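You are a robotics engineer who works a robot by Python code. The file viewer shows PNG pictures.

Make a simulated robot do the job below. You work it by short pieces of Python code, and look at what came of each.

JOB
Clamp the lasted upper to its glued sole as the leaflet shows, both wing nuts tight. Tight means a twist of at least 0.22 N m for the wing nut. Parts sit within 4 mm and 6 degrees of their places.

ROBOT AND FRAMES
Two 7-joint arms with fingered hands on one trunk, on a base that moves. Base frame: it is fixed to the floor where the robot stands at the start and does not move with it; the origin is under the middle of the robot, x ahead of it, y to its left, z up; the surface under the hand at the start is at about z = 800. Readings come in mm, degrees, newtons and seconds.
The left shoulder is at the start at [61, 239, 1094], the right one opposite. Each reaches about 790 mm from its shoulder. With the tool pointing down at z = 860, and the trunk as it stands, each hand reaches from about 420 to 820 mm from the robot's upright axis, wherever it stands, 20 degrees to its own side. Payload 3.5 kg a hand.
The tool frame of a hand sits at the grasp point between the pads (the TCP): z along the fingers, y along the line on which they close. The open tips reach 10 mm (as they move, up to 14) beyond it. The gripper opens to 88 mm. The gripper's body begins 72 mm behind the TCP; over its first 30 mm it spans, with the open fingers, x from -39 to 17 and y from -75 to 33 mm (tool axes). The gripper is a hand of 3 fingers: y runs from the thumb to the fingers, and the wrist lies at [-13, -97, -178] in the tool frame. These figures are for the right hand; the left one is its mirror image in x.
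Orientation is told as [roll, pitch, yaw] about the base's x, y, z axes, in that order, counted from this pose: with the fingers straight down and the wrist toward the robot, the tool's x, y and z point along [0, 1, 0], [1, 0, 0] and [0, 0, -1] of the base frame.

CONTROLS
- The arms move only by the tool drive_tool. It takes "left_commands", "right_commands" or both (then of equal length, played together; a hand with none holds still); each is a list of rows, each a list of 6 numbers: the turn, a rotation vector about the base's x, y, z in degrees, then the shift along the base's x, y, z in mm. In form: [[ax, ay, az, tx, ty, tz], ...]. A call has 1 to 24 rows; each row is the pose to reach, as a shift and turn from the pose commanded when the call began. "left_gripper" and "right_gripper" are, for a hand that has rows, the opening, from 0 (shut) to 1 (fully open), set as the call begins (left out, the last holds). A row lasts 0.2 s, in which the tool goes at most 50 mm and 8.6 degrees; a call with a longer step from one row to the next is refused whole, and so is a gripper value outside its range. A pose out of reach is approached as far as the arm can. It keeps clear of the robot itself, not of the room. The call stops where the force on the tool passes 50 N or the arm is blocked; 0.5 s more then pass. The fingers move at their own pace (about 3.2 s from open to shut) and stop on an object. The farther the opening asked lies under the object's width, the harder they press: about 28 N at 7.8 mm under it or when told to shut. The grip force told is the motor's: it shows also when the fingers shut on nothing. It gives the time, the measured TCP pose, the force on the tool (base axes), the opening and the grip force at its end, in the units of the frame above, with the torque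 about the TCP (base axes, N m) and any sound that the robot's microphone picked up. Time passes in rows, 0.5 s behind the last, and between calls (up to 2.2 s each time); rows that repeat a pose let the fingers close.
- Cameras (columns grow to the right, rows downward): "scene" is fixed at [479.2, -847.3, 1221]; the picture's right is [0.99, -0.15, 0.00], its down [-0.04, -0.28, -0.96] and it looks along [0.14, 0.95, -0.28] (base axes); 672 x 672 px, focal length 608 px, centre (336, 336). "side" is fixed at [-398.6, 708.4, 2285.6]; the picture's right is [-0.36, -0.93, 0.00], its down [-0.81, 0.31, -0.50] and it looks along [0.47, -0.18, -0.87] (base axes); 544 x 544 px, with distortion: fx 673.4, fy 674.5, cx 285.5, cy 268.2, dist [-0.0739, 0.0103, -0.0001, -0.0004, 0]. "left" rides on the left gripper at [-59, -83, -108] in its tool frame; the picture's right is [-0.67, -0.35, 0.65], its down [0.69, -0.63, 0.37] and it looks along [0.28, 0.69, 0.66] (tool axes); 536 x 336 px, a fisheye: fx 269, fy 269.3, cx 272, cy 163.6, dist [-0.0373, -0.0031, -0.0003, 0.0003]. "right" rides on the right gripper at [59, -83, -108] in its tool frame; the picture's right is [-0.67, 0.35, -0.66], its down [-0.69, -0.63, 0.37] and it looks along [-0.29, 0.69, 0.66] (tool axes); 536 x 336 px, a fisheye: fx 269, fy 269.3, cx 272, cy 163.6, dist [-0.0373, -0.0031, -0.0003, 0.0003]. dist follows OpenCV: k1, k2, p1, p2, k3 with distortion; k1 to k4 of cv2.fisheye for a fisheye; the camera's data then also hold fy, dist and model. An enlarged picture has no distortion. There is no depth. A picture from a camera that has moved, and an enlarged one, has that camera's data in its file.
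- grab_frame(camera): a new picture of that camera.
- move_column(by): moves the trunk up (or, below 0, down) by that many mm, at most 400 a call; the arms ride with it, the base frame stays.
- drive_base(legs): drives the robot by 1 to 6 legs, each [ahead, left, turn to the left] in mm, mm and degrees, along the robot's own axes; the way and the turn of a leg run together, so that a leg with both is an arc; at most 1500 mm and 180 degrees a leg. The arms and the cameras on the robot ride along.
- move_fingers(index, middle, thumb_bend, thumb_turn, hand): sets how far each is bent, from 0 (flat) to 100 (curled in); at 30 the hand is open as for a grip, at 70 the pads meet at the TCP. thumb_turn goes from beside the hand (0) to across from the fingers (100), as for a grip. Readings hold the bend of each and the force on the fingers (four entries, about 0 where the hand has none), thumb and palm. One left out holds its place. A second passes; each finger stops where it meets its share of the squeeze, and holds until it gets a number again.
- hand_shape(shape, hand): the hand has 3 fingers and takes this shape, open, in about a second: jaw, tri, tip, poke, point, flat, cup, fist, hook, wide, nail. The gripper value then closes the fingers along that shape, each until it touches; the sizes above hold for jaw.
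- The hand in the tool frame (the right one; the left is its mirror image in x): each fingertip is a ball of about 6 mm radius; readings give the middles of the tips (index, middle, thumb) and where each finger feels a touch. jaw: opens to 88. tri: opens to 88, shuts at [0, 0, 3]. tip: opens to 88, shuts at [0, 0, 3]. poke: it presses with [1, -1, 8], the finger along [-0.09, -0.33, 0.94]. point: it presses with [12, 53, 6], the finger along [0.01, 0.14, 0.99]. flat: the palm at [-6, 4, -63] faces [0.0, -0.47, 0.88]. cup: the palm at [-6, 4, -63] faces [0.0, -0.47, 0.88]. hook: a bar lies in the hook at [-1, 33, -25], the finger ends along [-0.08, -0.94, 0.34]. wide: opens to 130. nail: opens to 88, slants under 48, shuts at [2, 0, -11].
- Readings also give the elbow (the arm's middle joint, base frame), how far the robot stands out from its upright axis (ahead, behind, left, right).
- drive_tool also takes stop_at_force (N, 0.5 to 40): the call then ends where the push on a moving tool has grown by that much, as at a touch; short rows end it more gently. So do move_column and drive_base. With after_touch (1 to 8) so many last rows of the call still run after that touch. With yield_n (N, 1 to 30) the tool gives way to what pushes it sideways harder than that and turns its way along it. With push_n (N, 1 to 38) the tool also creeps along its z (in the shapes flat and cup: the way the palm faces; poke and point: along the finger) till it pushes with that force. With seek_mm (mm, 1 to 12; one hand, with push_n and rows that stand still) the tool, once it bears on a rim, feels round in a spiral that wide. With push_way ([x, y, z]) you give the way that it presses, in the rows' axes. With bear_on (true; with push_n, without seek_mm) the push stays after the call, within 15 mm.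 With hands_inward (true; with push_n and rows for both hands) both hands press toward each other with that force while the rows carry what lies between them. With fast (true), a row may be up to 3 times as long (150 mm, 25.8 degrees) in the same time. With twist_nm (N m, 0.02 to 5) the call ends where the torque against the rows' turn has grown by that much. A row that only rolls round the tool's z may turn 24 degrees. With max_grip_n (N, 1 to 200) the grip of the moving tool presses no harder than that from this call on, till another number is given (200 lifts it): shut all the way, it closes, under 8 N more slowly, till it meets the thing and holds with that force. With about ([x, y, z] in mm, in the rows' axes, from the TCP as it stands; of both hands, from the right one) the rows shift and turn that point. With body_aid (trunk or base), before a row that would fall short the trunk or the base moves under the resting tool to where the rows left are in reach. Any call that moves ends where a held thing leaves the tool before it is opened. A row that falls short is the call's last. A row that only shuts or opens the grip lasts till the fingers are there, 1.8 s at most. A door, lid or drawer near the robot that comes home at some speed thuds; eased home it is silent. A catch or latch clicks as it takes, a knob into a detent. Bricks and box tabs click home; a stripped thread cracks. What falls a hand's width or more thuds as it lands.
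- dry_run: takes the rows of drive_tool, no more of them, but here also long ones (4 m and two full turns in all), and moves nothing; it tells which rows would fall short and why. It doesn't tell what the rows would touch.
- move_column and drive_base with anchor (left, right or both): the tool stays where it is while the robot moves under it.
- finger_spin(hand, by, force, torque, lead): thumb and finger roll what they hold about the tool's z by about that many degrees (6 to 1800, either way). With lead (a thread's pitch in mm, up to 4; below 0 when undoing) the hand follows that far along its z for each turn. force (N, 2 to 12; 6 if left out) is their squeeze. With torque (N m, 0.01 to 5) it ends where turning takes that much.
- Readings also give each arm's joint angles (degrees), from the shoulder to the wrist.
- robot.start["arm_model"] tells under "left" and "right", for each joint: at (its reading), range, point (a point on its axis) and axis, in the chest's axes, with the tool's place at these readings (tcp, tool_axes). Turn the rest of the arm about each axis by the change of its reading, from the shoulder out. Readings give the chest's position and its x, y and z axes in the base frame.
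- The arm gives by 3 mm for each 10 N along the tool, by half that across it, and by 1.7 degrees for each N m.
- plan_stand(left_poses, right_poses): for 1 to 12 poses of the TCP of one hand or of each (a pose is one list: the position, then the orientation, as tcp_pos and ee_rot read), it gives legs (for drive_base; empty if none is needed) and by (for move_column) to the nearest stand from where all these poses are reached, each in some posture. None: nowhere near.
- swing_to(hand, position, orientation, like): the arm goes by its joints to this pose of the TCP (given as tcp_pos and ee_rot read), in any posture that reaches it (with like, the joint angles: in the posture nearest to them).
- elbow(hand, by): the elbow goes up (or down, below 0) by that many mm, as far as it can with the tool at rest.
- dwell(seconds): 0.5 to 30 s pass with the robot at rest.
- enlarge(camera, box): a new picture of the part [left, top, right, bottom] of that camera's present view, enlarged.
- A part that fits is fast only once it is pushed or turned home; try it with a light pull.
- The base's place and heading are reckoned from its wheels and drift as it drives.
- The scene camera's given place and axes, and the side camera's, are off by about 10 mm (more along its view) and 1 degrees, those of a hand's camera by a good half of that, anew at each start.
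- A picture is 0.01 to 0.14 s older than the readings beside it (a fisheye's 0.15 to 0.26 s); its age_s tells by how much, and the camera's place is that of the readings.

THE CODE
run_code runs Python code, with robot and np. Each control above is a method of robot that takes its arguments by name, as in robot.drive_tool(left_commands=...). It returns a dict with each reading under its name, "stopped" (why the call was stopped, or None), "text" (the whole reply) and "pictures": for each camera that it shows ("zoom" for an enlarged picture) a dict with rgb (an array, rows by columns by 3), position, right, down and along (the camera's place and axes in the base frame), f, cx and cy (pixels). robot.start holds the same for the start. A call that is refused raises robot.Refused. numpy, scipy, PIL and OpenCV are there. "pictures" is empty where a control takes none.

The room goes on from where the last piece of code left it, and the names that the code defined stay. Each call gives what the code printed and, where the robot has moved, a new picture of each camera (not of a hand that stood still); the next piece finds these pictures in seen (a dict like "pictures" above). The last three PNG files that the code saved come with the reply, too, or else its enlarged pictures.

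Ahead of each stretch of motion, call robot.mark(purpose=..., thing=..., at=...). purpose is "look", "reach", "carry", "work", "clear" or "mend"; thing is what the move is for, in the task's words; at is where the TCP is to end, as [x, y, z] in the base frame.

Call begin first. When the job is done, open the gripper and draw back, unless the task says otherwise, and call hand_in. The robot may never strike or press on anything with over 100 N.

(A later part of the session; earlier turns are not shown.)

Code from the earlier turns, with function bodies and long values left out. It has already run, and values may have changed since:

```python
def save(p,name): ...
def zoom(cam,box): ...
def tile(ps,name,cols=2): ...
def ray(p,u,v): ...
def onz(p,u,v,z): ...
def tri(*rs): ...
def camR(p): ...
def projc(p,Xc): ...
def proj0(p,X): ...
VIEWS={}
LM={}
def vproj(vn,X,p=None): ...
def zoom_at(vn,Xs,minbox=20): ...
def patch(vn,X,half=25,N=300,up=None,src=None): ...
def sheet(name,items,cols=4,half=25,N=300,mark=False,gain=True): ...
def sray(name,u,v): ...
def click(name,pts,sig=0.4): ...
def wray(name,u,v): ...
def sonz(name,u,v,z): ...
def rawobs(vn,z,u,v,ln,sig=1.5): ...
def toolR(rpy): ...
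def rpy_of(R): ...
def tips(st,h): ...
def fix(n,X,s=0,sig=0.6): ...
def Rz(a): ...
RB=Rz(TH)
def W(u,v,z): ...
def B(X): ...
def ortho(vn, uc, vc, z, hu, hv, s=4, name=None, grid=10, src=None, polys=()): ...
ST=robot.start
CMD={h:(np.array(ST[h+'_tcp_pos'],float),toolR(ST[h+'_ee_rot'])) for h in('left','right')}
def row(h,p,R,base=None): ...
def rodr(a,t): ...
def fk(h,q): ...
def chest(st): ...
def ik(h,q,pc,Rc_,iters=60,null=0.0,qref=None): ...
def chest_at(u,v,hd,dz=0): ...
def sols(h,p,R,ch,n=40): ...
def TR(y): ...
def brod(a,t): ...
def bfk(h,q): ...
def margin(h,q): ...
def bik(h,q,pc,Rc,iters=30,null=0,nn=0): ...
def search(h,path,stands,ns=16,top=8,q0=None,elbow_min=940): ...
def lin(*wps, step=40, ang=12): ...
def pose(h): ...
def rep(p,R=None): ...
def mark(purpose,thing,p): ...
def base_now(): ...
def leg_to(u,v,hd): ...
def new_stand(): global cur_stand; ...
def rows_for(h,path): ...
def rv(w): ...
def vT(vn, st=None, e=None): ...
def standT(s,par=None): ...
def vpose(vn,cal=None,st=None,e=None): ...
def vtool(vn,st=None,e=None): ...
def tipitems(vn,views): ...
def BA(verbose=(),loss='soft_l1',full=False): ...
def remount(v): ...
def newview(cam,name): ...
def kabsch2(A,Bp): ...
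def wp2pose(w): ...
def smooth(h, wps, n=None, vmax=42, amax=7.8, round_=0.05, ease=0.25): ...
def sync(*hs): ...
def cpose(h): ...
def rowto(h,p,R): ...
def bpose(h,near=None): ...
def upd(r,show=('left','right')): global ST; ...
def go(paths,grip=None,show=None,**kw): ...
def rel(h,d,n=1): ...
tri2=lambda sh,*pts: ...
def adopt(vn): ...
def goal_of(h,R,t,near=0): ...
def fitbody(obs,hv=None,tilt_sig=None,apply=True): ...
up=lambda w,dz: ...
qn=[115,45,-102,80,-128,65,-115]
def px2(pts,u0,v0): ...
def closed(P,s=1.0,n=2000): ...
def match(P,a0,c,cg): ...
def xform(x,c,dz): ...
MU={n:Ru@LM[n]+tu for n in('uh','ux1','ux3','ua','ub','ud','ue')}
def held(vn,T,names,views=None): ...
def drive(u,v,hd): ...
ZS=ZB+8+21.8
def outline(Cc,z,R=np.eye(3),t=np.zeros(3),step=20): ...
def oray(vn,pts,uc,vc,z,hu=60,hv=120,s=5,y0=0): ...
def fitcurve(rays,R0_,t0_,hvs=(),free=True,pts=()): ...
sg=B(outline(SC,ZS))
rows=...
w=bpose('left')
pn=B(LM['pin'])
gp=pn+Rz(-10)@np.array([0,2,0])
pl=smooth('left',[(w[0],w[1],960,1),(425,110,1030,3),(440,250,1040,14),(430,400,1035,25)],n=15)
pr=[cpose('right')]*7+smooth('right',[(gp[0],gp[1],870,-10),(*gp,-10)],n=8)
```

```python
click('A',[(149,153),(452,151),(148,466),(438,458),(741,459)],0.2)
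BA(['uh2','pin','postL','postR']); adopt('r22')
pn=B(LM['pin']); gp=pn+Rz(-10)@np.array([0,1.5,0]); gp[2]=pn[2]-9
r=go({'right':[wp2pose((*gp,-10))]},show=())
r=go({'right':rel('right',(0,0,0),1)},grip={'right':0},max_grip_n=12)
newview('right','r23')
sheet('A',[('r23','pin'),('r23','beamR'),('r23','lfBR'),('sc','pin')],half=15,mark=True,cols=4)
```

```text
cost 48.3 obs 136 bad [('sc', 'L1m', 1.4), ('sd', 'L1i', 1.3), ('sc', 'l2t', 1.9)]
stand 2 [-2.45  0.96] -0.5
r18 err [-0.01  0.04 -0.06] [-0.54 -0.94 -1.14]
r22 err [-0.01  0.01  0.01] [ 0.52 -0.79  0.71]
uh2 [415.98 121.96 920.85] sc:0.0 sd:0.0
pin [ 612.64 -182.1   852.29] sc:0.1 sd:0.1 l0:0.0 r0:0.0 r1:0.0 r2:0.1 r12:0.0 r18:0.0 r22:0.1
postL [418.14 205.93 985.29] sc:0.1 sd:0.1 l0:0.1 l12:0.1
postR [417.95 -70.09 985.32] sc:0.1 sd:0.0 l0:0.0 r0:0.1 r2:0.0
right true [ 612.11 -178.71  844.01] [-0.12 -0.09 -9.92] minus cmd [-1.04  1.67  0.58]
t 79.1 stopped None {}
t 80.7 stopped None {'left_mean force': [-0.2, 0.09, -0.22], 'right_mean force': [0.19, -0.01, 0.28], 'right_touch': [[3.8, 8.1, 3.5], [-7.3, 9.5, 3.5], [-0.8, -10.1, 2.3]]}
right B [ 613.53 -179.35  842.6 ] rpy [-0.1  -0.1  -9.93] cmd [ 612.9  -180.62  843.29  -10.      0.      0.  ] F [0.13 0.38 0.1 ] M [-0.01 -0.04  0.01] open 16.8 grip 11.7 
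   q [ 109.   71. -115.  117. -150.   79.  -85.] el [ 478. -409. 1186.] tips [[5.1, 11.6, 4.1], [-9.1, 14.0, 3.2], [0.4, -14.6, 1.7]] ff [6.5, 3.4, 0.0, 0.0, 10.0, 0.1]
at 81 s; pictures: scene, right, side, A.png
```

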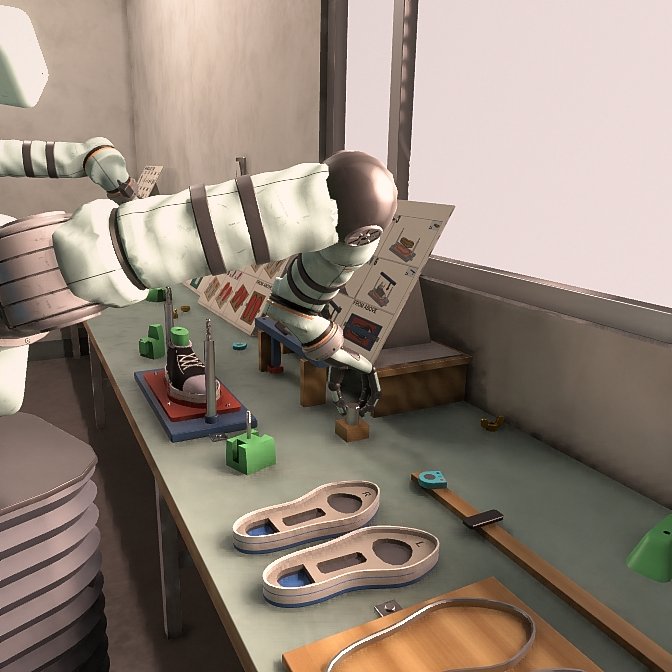

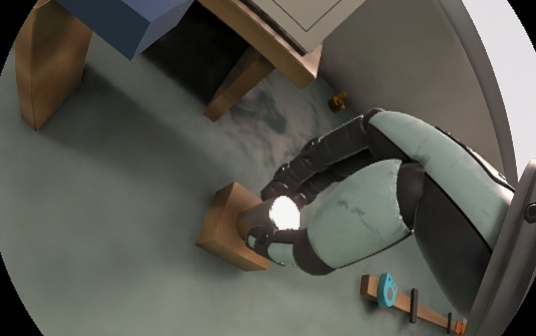

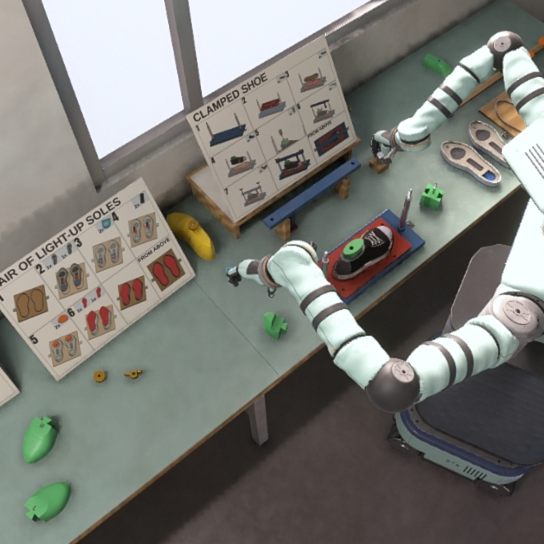

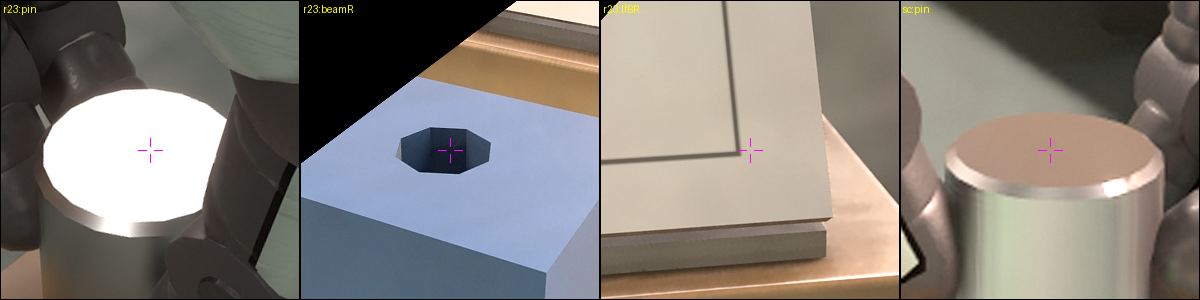

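```python
click('A',[(143,155),(443,151),(739,154)],0.25); BA(); adopt('r23')
p,R=cpose('right'); PT=R.T@(LM['pin']-p); print('pin top in tool',PT)
GP=np.r_[B(LM['uh2']+[0,0,30]-TR(-3)@PT),-3,0,0]; print(GP)
mark('carry','steel pin',W(*GP[:3]))
w=bpose('right')
path=[wp2pose(up(w,z)) for z in(5,14,27)]
sv=CMD['right']; CMD['right']=rep(*path[-1]); path+=smooth('right',[(600,-175,950,-10),(515,-70,1000,-7),(428,105,1000,-3),up(GP,40),up(GP,27)],round_=0.04)[1:]; CMD['right']=sv
print(robot.dry_run(right_commands=rows_for('right',path+[wp2pose(GP)]))['text'])
r=go({'right':path})
newview('right','r24')
sheet('A',[(v,'p',LM['uh2']+[0,0,22]) for v in('sc','sd','r24')],half=40,N=640,mark=True,cols=2)
```

```text
cost 48.9 obs 139 bad [('sc', 'L1m', 1.4), ('sd', 'L1i', 1.3), ('sc', 'l2t', 1.9)]
stand 2 [-2.47  0.87] -0.5
r22 err [-0.02  0.02  0.01] [ 0.58 -0.59  0.66]
r23 err [ 0.03 -0.01 -0.02] [-0.14 -0.68  0.29]
right true [ 613.32 -180.19  842.89] [-0.07 -0.1  -9.96] minus cmd [ 0.47  0.6  -0.4 ]
pin top in tool [-2.   -0.31 -9.37]
[416.4  123.94 941.46  -3.     0.     0.  ]
every row is in reach
right fingertips at the last pose, as now bent (base frame): [[362.0, 263.0, 939.0], [368.0, 251.0, 939.0], [338.0, 251.0, 940.0]]
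t 85.0 stopped None {'right_touch': [[3.6, 9.4, 3.6], [-7.5, 10.4, 2.9], [1.2, -9.9, 2.4]]}
right B [416.9  123.89 969.7 ] rpy [ 0.3   0.1  -3.14] cmd [416.4  123.94 968.46  -3.     0.     0.  ] F [-0.23 -0.35 -0.5 ] M [-0.02  0.03  0.03] open 14.8 grip 11.6 
   q [ 132.   20.  -97.   94. -125.  104.  -87.] el [ 405. -140. 1252.] tips [[6.1, 12.3, 3.2], [-9.0, 12.7, 3.4], [1.3, -14.7, 2.5]] ff [7.3, 4.3, 0.1, 0.1, 10.8, 0.1]
at 85 s; pictures: scene, right, side, A.png
```

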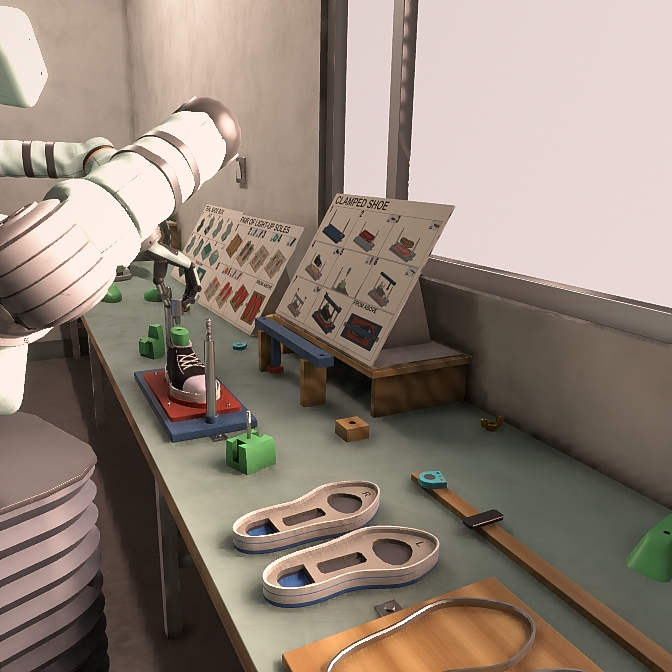

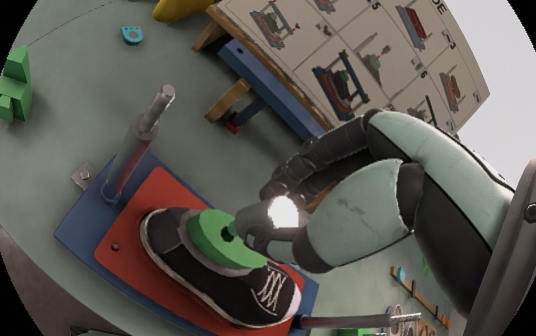

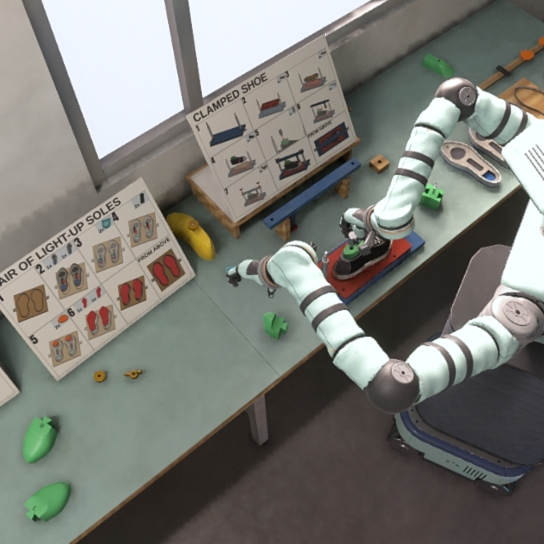

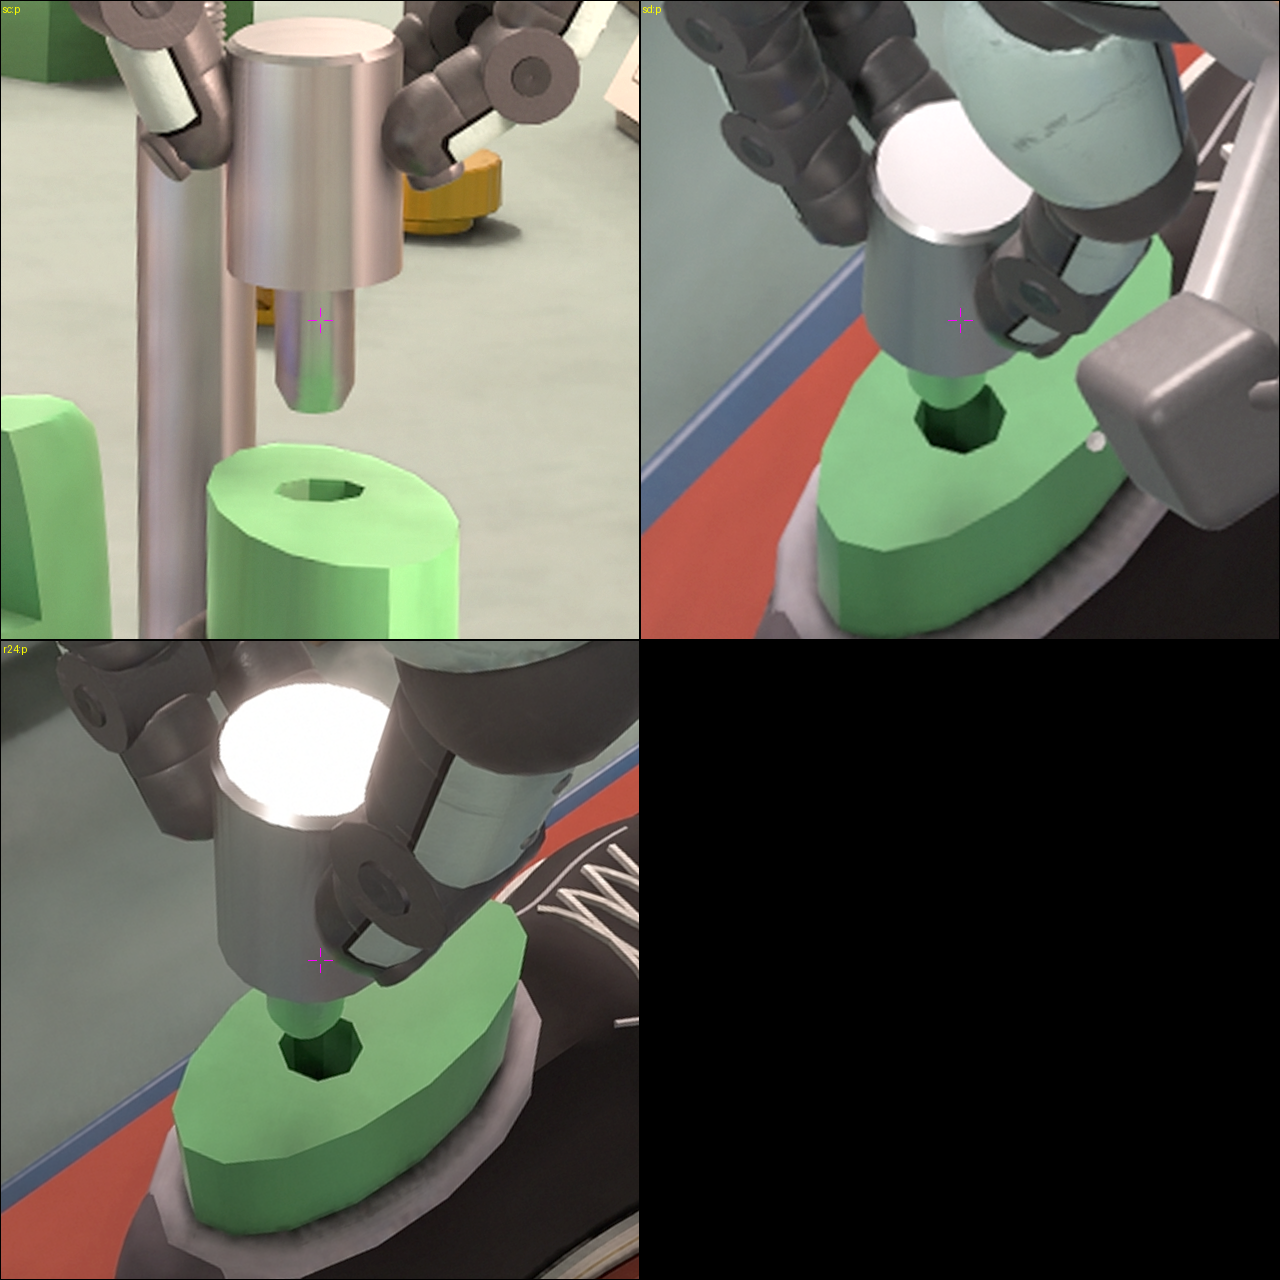

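```python
Xt,e=tri2('A',(315,38),(954,165),(307,748)); print(B(Xt),e)
Xs,e=tri2('A',(315,383),(947,376),(305,1007)); print(B(Xs),e,'hole',B(LM['uh2']))
d=B(LM['uh2']-Xs); dzp=LM['uh2'][2]+30-Xt[2]; print(d,dzp)
w=bpose('right')+np.r_[d[0],d[1],0,0,0,0]
r=go({'right':[wp2pose(up(w,dzp+z)) for z in(23,18,14,9,4,1,-0.7)]},stop_at_force=7)
sheet('A',[(v,'p',LM['uh2']+[0,0,15]) for v in('sc',)],half=30,N=480,mark=True,cols=1)
```

```text
[416.04 123.2  978.97] [0.55, 0.1, 0.62]
[415.96 124.58 934.1 ] [0.05, 0.55, 0.59] hole [415.98 121.96 920.83]
[  0.02  -2.62 -13.27] -28.143991417426832
t 86.7 stopped None {'right_touch': [[4.6, 8.5, 2.8], [-7.1, 9.5, 3.4], [0.0, -10.2, 2.2]]}
right B [415.55 123.1  939.5 ] rpy [ 0.4   0.   -3.14] cmd [416.42 121.32 939.61  -3.     0.     0.  ] F [0.19 2.69 2.7 ] M [ 0.02 -0.01  0.  ] open 14.9 grip 12.0 
   q [ 129.   19.  -99.   95. -127.  102.  -83.] el [ 410. -137. 1235.] tips [[4.9, 11.7, 3.1], [-9.0, 12.7, 3.4], [1.3, -14.7, 2.5]] ff [8.2, 4.9, 0.1, 0.0, 11.0, 0.1]
at 87 s; pictures: scene, right, side, A.png
```

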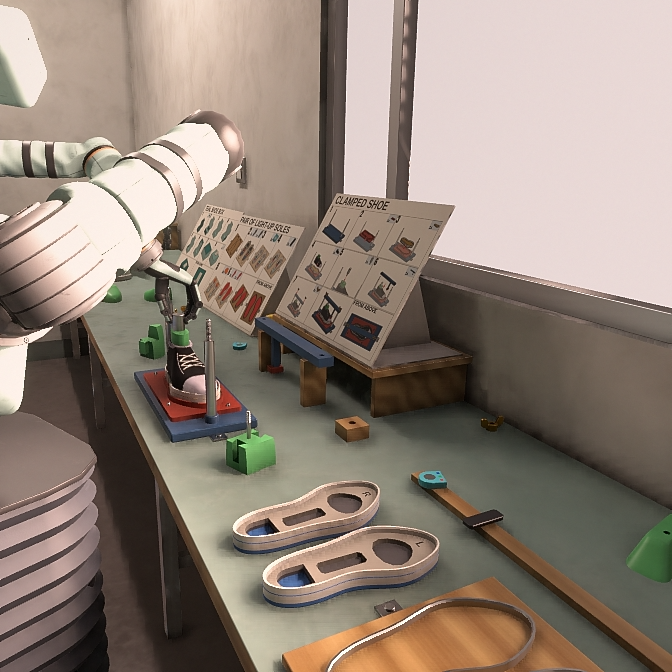

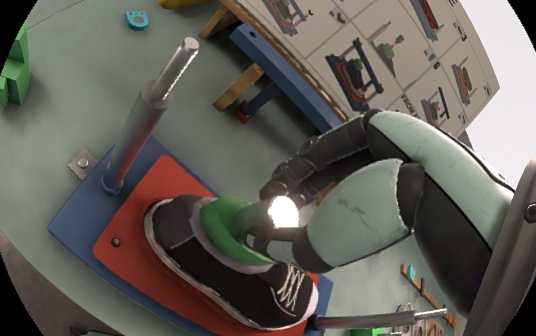

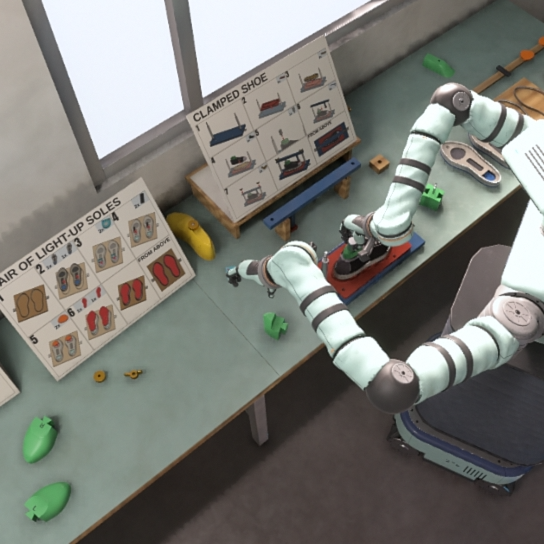

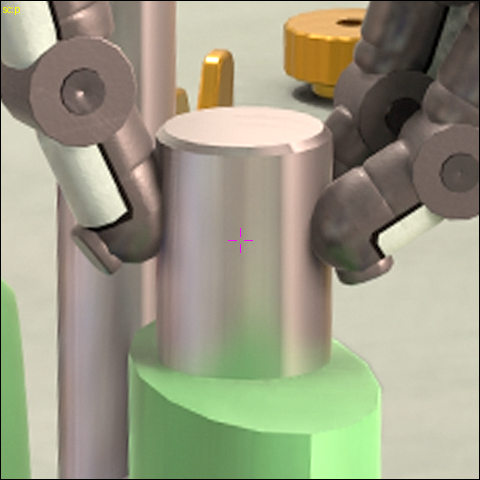

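```python
newview('right','r25')
sheet('A',[(v,'leg',W(612,135,850)) for v in('sc','sd','r25')],half=60,N=600,mark=True,cols=2)
b=base_now(); print(b)
pa=lin((612,78,899,0),(590,78,1020,-10),(480,60,1025,-90),(418,57,1025,-180),(418,57,961,-180))
search('right',pa,[(b[0]-d*0.92,b[1]-d*0.4,b[2],dz) for dz,d in((0,0),(60,0),(120,0),(170,0),(60,25),(120,50),(170,50))],q0=qn);
ps=[]
for z in(1025,961):
    p,R=rep(*wp2pose((418,57,z,-180))); ps.append([*map(float,p),*map(float,rpy_of(R))])
print(robot.plan_stand(right_poses=ps)['text'])
print(robot.dry_run(right_commands=rows_for('right',lin((416,122,990,-3),(612,78,950,0),(612,78,899,0),(590,78,1020,-10),(480,60,1025,-90),(418,57,1025,-180),(418,57,961,-180),step=120,ang=12)))['text'])
```

```text
(np.float64(14.864060071584007), np.float64(-136.33265837933516), np.float64(23.562957783389542))
(np.float64(14.864060071584007), np.float64(-136.33265837933516), np.float64(23.562957783389542), 170) 30 [  99.   17. -115.   61. -134.   66.  -89.] [ 455. -162. 1242.] -> [ 85.  23. -76.  69. -96. 102.  49.] [ 468. -208. 1194.]
(np.float64(14.864060071584007), np.float64(-136.33265837933516), np.float64(23.562957783389542), 120) 26 [ 105.   22. -113.   68. -132.   70.  -91.] [ 463. -172. 1231.] -> [ 91.  27. -77.  73. -91. 103.  52.] [ 477. -212. 1179.]
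(np.float64(14.864060071584007), np.float64(-136.33265837933516), np.float64(23.562957783389542), 60) 19 [ 111.   26. -111.   74. -129.   74.  -95.] [ 466. -184. 1211.] -> [ 99.  30. -79.  75. -84. 104.  53.] [ 482. -214. 1166.]
(np.float64(-8.135939928415993), np.float64(-146.33265837933516), np.float64(23.562957783389542), 60) 11 [ 109.   24. -110.   65. -127.   73. -101.] [ 440. -184. 1198.] -> [101.  27. -81.  67. -83. 108.  46.] [ 453. -209. 1170.]
(np.float64(14.864060071584007), np.float64(-136.33265837933516), np.float64(23.562957783389542), 0) 9 [ 117.   30. -108.   76. -126.   79. -101.] [ 463. -195. 1187.] -> [110.  33. -85.  76. -72. 104.  52.] [ 476. -214. 1165.]
legs: [[75.0, 0.0, 0.0]]
by: 0.0
every row is in reach
right fingertips at the last pose, as now bent (base frame): [[366.0, 184.0, 959.0], [361.0, 197.0, 958.0], [389.0, 196.0, 960.0]]
at 87 s; pictures: scene, side, A.png
```

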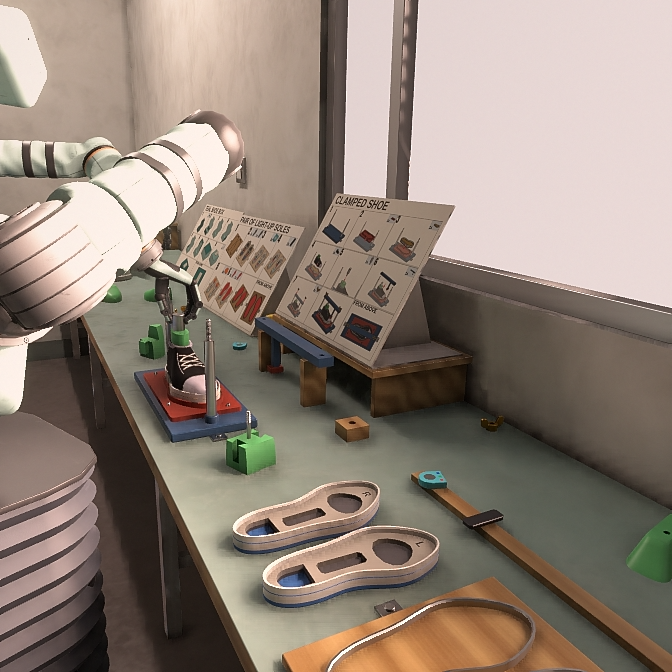

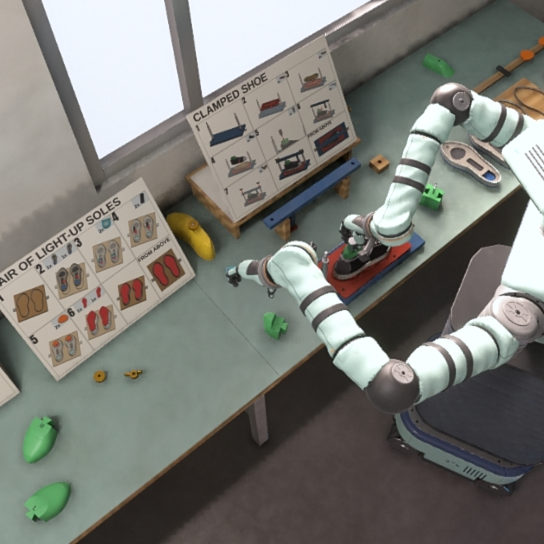

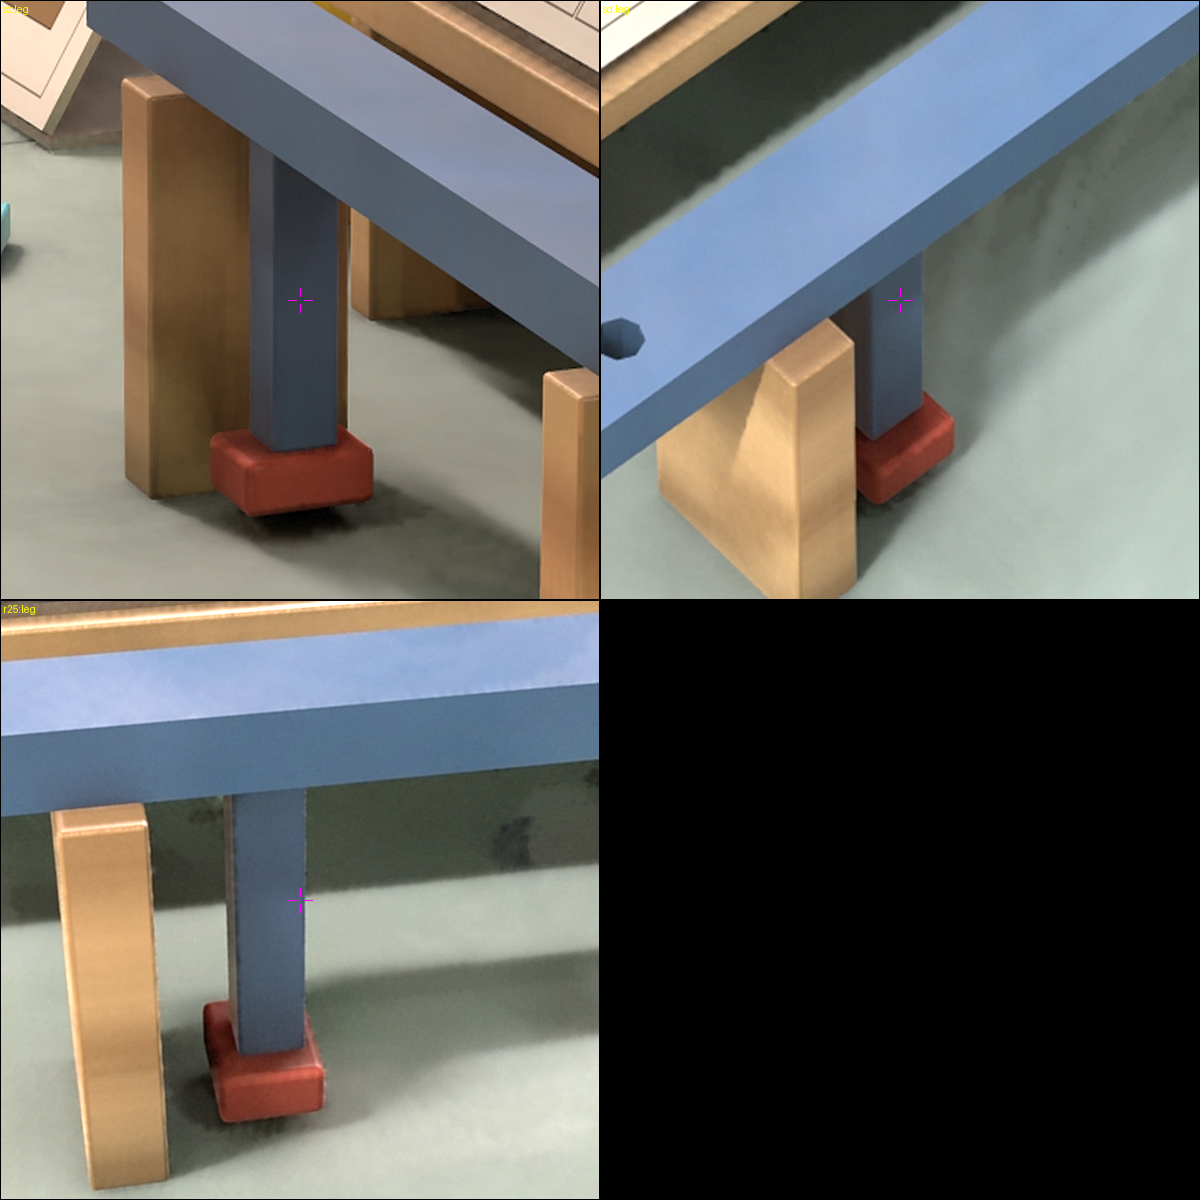

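```python
mark('clear','steel pin',W(416,122,975))
r=go({'right':rel('right',(0,0.8,0.7),1)*2},grip={'right':48/88},show=())
print(ST['right_opening'])
bm=B((LM['beamL']+LM['beamR'])/2); gb=bm+[0,8,-5.8]; print(gb)
mark('reach','clamp beam',W(*gb))
w=bpose('right')
r=go({'right':smooth('right',[(w[0],w[1],978,-3),(470,108,985,-2),(gb[0],gb[1],950,0),(gb[0],gb[1],925,0),(*gb,0)],n=12,round_=0.04)})
newview('right','r26')
sheet('A',[('r26',n) for n in('beamL','beamR','lfBL','lfBR')]+[('sc','ptop',LM['uh2']+[0,0,30]),('sd','ptop',LM['uh2']+[0,0,30])],half=15,mark=True,cols=4)
sheet('B',[('sc','g',W(*gb))],half=45,N=540,cols=1,mark=True)
```

```text
t 87.6 stopped None {}
19.2
[612.93  75.83 896.92]
t 90.5 stopped None {}
right B [612.18  75.45 898.  ] rpy [ 0.2   0.1  -0.34] cmd [612.93  75.83 896.92   0.     0.     0.  ] F [0.83 0.24 0.1 ] M [0.01 0.06 0.01] open 47.5 grip 0.1 
   q [ 114.   32. -104.   79. -131.   83. -101.] el [ 475. -204. 1181.] tips [[4.7, 29.9, 3.9], [-8.9, 30.1, 2.5], [0.2, -31.1, 4.4]] ff [0.0, 0.0, 0.0, 0.0, 0.1, 0.1]
at 90 s; pictures: scene, right, side, A.png, B.png
```

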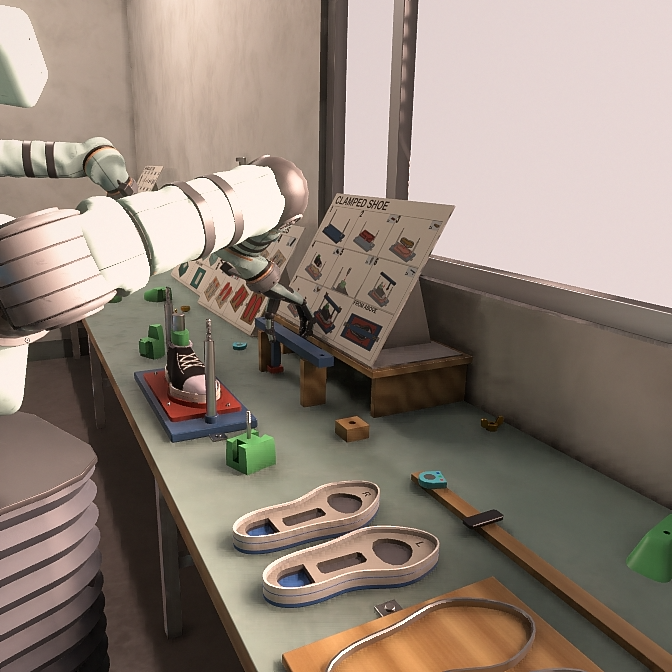

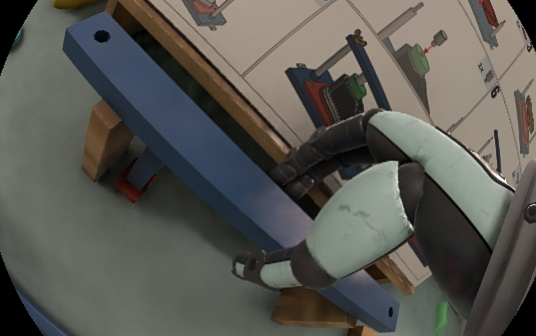

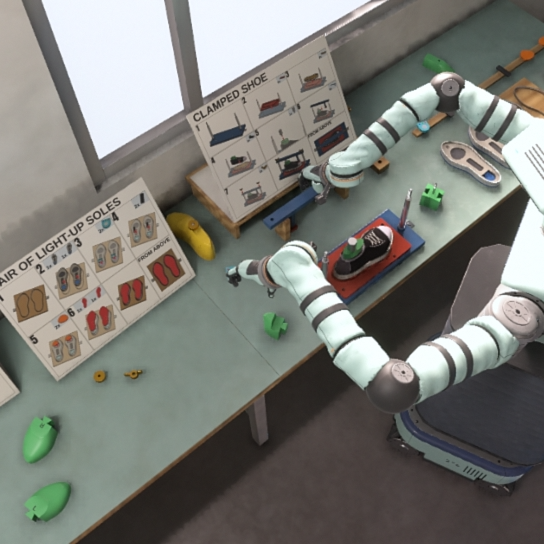

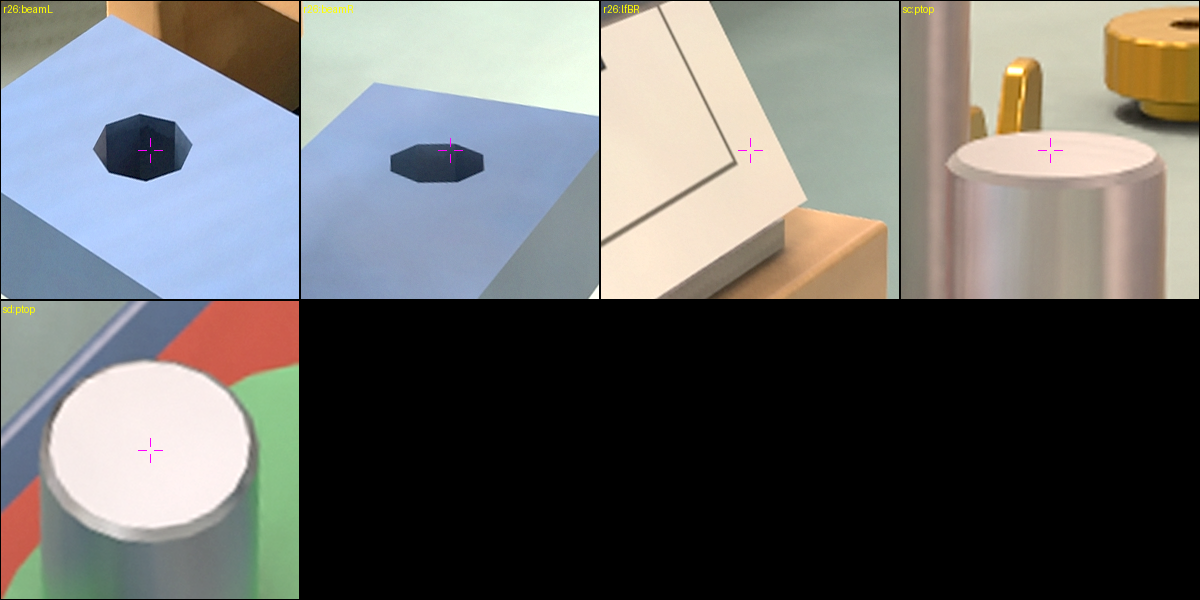

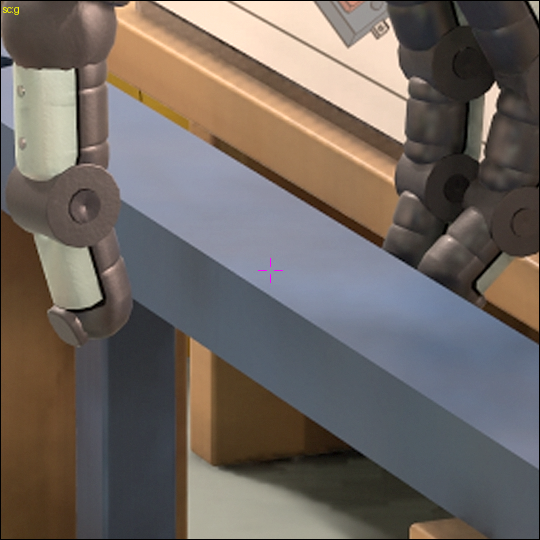

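```python
click('A',[(142,147),(437,163),(736,163)],0.2); BA(['beamL','beamR']); adopt('r26')
def grip(h,mm,**kw):
    r=robot.drive_tool(**{h+'_commands':[[0]*6],h+'_gripper':mm/88},**kw); return upd(r,(h,))
w=bpose('right')
if np.abs(w[:3]-gb).max()>1.2: r=go({'right':[wp2pose((*gb,0))]},show=())
grip('right',0,max_grip_n=28)
mark('carry','clamp beam',W(418,60,961))
w=bpose('right')
r=go({'right':[wp2pose(w+np.r_[du,0,z,0,0,0]) for du,z in((0,3),(0,10),(-1,19),(-2,26))]})
newview('right','r27')
dz=W(-2,0,24.5)
sheet('A',[(v,n,LM[n]+dz) for v in('r27','sc','sd') for n in('beamL','beamR')],half=20,mark=True,cols=4)
```

```text
cost 49.9 obs 142 bad [('sc', 'L1m', 1.4), ('sd', 'L1i', 1.3), ('sc', 'l2t', 1.9)]
stand 2 [-2.53  0.66] -0.52
r23 err [ 0.03 -0.   -0.02] [-0.02 -0.48  0.17]
r26 err [-0.01 -0.01 -0.03] [-0.51 -1.2   0.77]
beamL [613.1  205.84 902.61] sc:0.1 sd:0.1 l0:0.0 r0:0.0 r1:0.1 l12:0.1 r26:0.0
beamR [612.83 -70.26 902.61] sc:0.1 sd:0.1 l0:0.1 r0:0.1 r1:0.0 r2:0.0 r12:0.1 r18:0.0 r22:0.0 r23:0.0 r26:0.1
right true [611.58  73.95 898.77] [ 0.19  0.09 -0.38] minus cmd [-1.28 -1.58  1.85]
t 91.1 stopped None {}
t 92.9 stopped None {'left_mean force': [0.05, -0.05, -0.09], 'right_mean force': [0.45, 0.01, -0.07], 'right_touch': [[3.7, 13.4, 3.1], [-10.1, 13.3, 2.7], [-0.5, -14.4, 1.9]]}
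right B [612.18  75.97 896.6 ] rpy [0.   0.1  0.15] cmd [612.93  75.83 896.92   0.     0.     0.  ] F [-0.44 -0.06 -0.6 ] M [ 0.    0.03 -0.03] open 19.0 grip 28.0 
   q [ 114.   31. -104.   78. -131.   82. -102.] el [ 474. -202. 1176.] tips [[4.7, 16.5, 2.4], [-9.6, 16.9, 2.3], [-0.1, -17.6, 1.7]] ff [18.1, 8.7, 0.1, 0.1, 26.8, 0.0]
t 93.9 stopped None {'right_touch': [[4.6, 13.5, 2.9], [-10.4, 13.4, 3.8], [-0.3, -15.2, 3.3]]}
right B [611.71  77.62 921.3 ] rpy [0.1  0.1  0.15] cmd [610.93  75.83 922.92   0.     0.     0.  ] F [ 0.12 -0.25 -4.7 ] M [-0.    0.02  0.01] open 18.6 grip 28.0 
   q [ 117.   33. -104.   79. -129.   84. -104.] el [ 470. -206. 1200.] tips [[4.7, 16.5, 2.4], [-9.7, 16.5, 2.7], [1.2, -18.6, 2.7]] ff [17.9, 8.5, 0.0, 0.0, 26.4, 0.0]
at 94 s; pictures: scene, right, side, A.png
```

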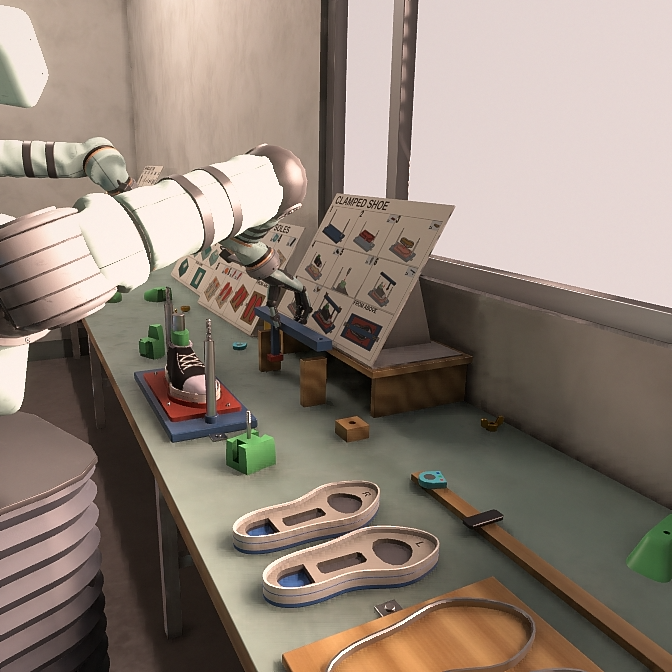

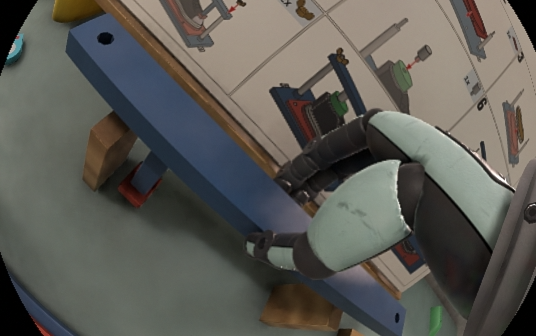

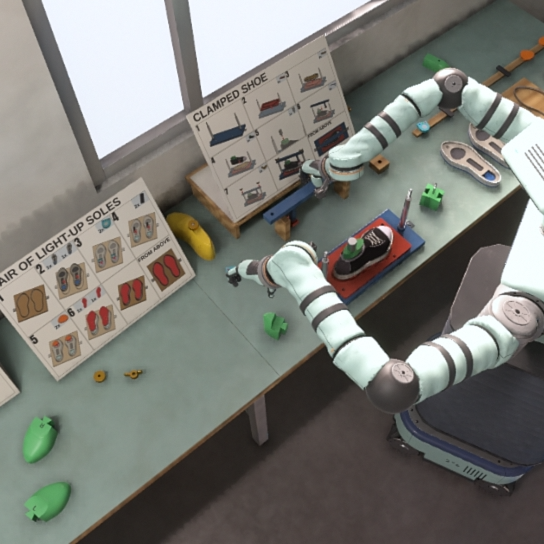

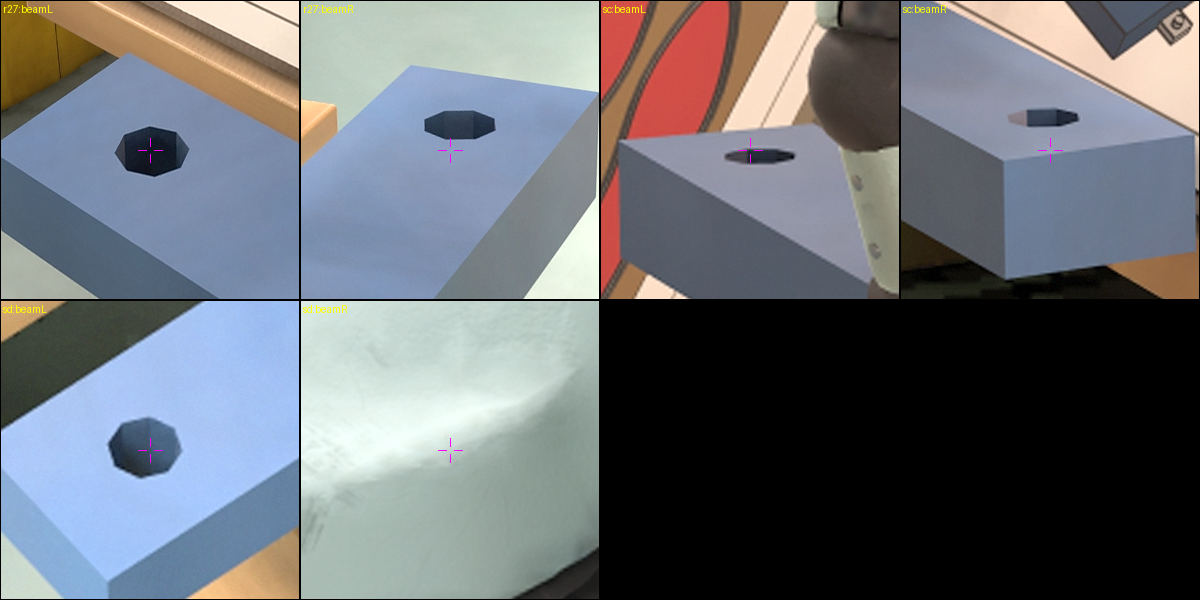

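```python
for n,pts in(('hL',[(152,152),(760,156),(145,448)]),('hR',[(460,125),(1043,118)]),('nl',[(619,142),(107,581)]),('fl',[(127,53),(813,123)]),('nr',[(598,92),(1003,160)]),('fr',[(411,65),(1193,134)])):
    X,e=tri2('A',*pts); print(n,B(X),e)
ZS_=LM['postL'][2]-34.1; ZBT=ZS_+16
BL=np.r_[LM['postR'][:2],ZBT]; BR=np.r_[LM['postL'][:2],ZBT]   # BL: the end with the leg
MB={'hL':BL,'hR':BR,'nl':BL+W(16,-17,0),'fl':BL+W(-16,-17,0),'nr':BR+W(16,17,0),'fr':BR+W(-16,17,0)}
for n in('nl','fl','nr','fr'): MB[n+'b']=MB[n]-[0,0,16]
R,t=fitbody([('A',152,152,BL),('A',760,156,BL),('A',145,448,BL),('A',460,125,BR),('A',1043,118,BR),('A',619,142,MB['nl']),('A',107,581,MB['nl']),('A',127,53,MB['fl']),('A',598,92,MB['nr']),('A',1003,160,MB['nr']),('A',1005,278,MB['nrb']),('A',411,65,MB['fr']),('A',1193,134,MB['fr'])],'r27')
adopt('r27'); GB=goal_of('right',R,t,-180); print(GB)
path=smooth('right',[(600,76,975,-6),(565,74,1018,-22),(480,64,1027,-90,GB[4]/2,0),up(GB+np.r_[4,0,0,7,0,0],62),up(GB,46)],n=24,round_=0.03)
print(robot.dry_run(right_commands=rows_for('right',path))['text'])
print(np.array([np.r_[B(p),rpy_of(RB.T@R_)] for p,R_ in path]).round(0)[::2])
```

```text
hL [612.21 205.91 926.15] [0.44, 0.32, 0.16]
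hR [609.6  -70.08 931.34] [0.4, 0.4]
nl [598.7  222.79 925.58] [0.04, 0.04]
fl [626.64 223.56 925.54] [0.35, 0.35]
nr [595.57 -86.69 931.72] [0.35, 0.35]
fr [623.35 -87.02 931.76] [0.35, 0.35]
res [0.5, 0.8, 0.8, 0.1, 0.6, 1.2, 1.1, 1.2, 2.2, 1.2, 1.4, 1.8, 2.6] view shift [[ 1.48 -1.04  0.46]] 
 body off goal: shift [188.8  -26.59 -37.98] rpy [  1.21  -0.51 179.44]
right true [613.18  76.57 921.76] [0.1  0.1  0.15] minus cmd [ 2.24  0.73 -1.16]
[ 416.77   58.96  960.24 -179.3     1.3    -0.42]
every row is in reach
right fingertips at the last pose, as now bent (base frame): [[359.0, 186.0, 1003.0], [354.0, 199.0, 1003.0], [390.0, 201.0, 1003.0]]
[[ 609.   76.  936.    0.    0.   -2.]
 [ 585.   75.  993.    0.    0.  -13.]
 [ 556.   73. 1018.    0.    0.  -30.]
 [ 535.   70. 1021.    0.    0.  -46.]
 [ 514.   68. 1023.    0.    0.  -63.]
 [ 493.   66. 1026.    1.   -0.  -80.]
 [ 476.   64. 1027.    1.   -0.  -96.]
 [ 463.   63. 1026.    1.   -0. -113.]
 [ 451.   62. 1025.    1.   -0. -130.]
 [ 439.   61. 1024.    1.   -0. -146.]
 [ 427.   60. 1023.    1.   -0. -163.]
 [ 418.   59. 1011.    1.   -0. -177.]]
at 94 s; pictures: scene, side
```

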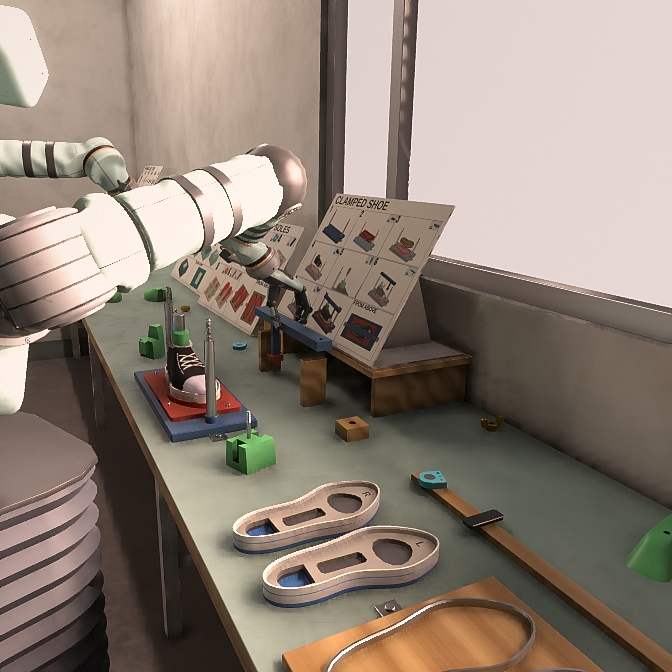

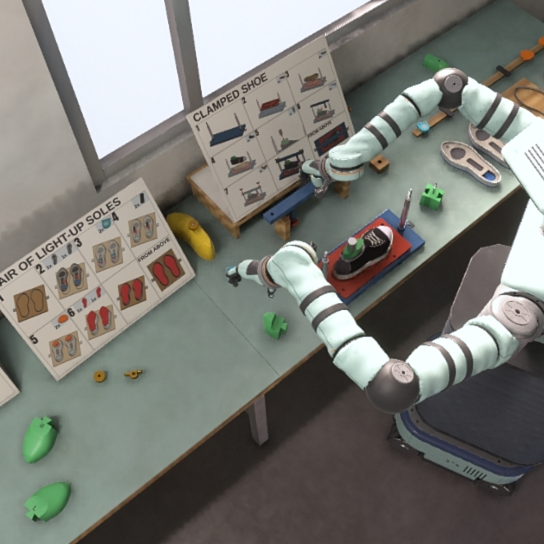

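```python
MB={'hL':BL,'hR':BR,'nl':BL+W(14,-17,0),'fl':BL+W(-14,-17,0),'nr':BR+W(14,17,0),'fr':BR+W(-14,17,0)}
for n in('nl','fl','nr','fr'): MB[n+'b']=MB[n]-[0,0,16]
VIEWS['r27']['e'][:]=0
R,t=fitbody([('A',152,152,BL),('A',760,156,BL),('A',145,448,BL),('A',460,125,BR),('A',1043,118,BR),('A',619,142,MB['nl']),('A',107,581,MB['nl']),('A',127,53,MB['fl']),('A',598,92,MB['nr']),('A',1003,160,MB['nr']),('A',1005,278,MB['nrb']),('A',411,65,MB['fr']),('A',1193,134,MB['fr'])],'r27')
adopt('r27'); GB=goal_of('right',R,t,-180); print(GB)
path=smooth('right',[(600,76,975,-6),(565,74,1018,-22),(480,64,1027,-90,GB[4]/2,0),up(GB+np.r_[4,0,0,7,0,0],62),up(GB,44)],n=24,round_=0.03)
r=go({'right':path})
newview('right','r28')
dz=np.array([0,0,44.])
sheet('A',[(v,n,MB[n]+dz-[0,0,8]) for v in('r28','sc','sd') for n in('hL','hR')],half=32,N=480,mark=True,cols=3)
```

```text
res [0.1, 0.1, 0.1, 0.1, 0.1, 0.1, 0.0, 0.2, 0.1, 0.1, 0.1, 0.1, 0.1] view shift [[ 0.42 -0.77  0.45]] 
 body off goal: shift [188.61 -26.67 -37.92] rpy [  1.17   0.3  179.47]
right true [612.12  76.85 921.75] [0.1  0.1  0.15] minus cmd [-1.06  0.28 -0.01]
[ 417.11   58.6   960.11 -179.31    1.27    0.38]
t 99.3 stopped None {'right_touch': [[6.2, 13.5, 3.8], [-8.6, 13.2, 2.8], [2.4, -15.8, 2.0]]}
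right B [ 418.2    59.65 1005.5 ] rpy [   1.5     0.2  -179.45] cmd [ 417.11   58.6  1004.11 -179.31    1.27    0.38] F [ 0.72 -0.36 -5.6 ] M [0.01 0.04 0.  ] open 17.3 grip 28.4 
   q [112.  32. -80.  73. -77. 114.  51.] el [ 477. -207. 1176.] tips [[5.5, 16.9, 4.7], [-9.0, 15.4, 3.0], [1.5, -17.6, 2.7]] ff [19.1, 8.1, 0.0, 0.0, 27.1, 0.0]
at 99 s; pictures: scene, right, side, A.png
```

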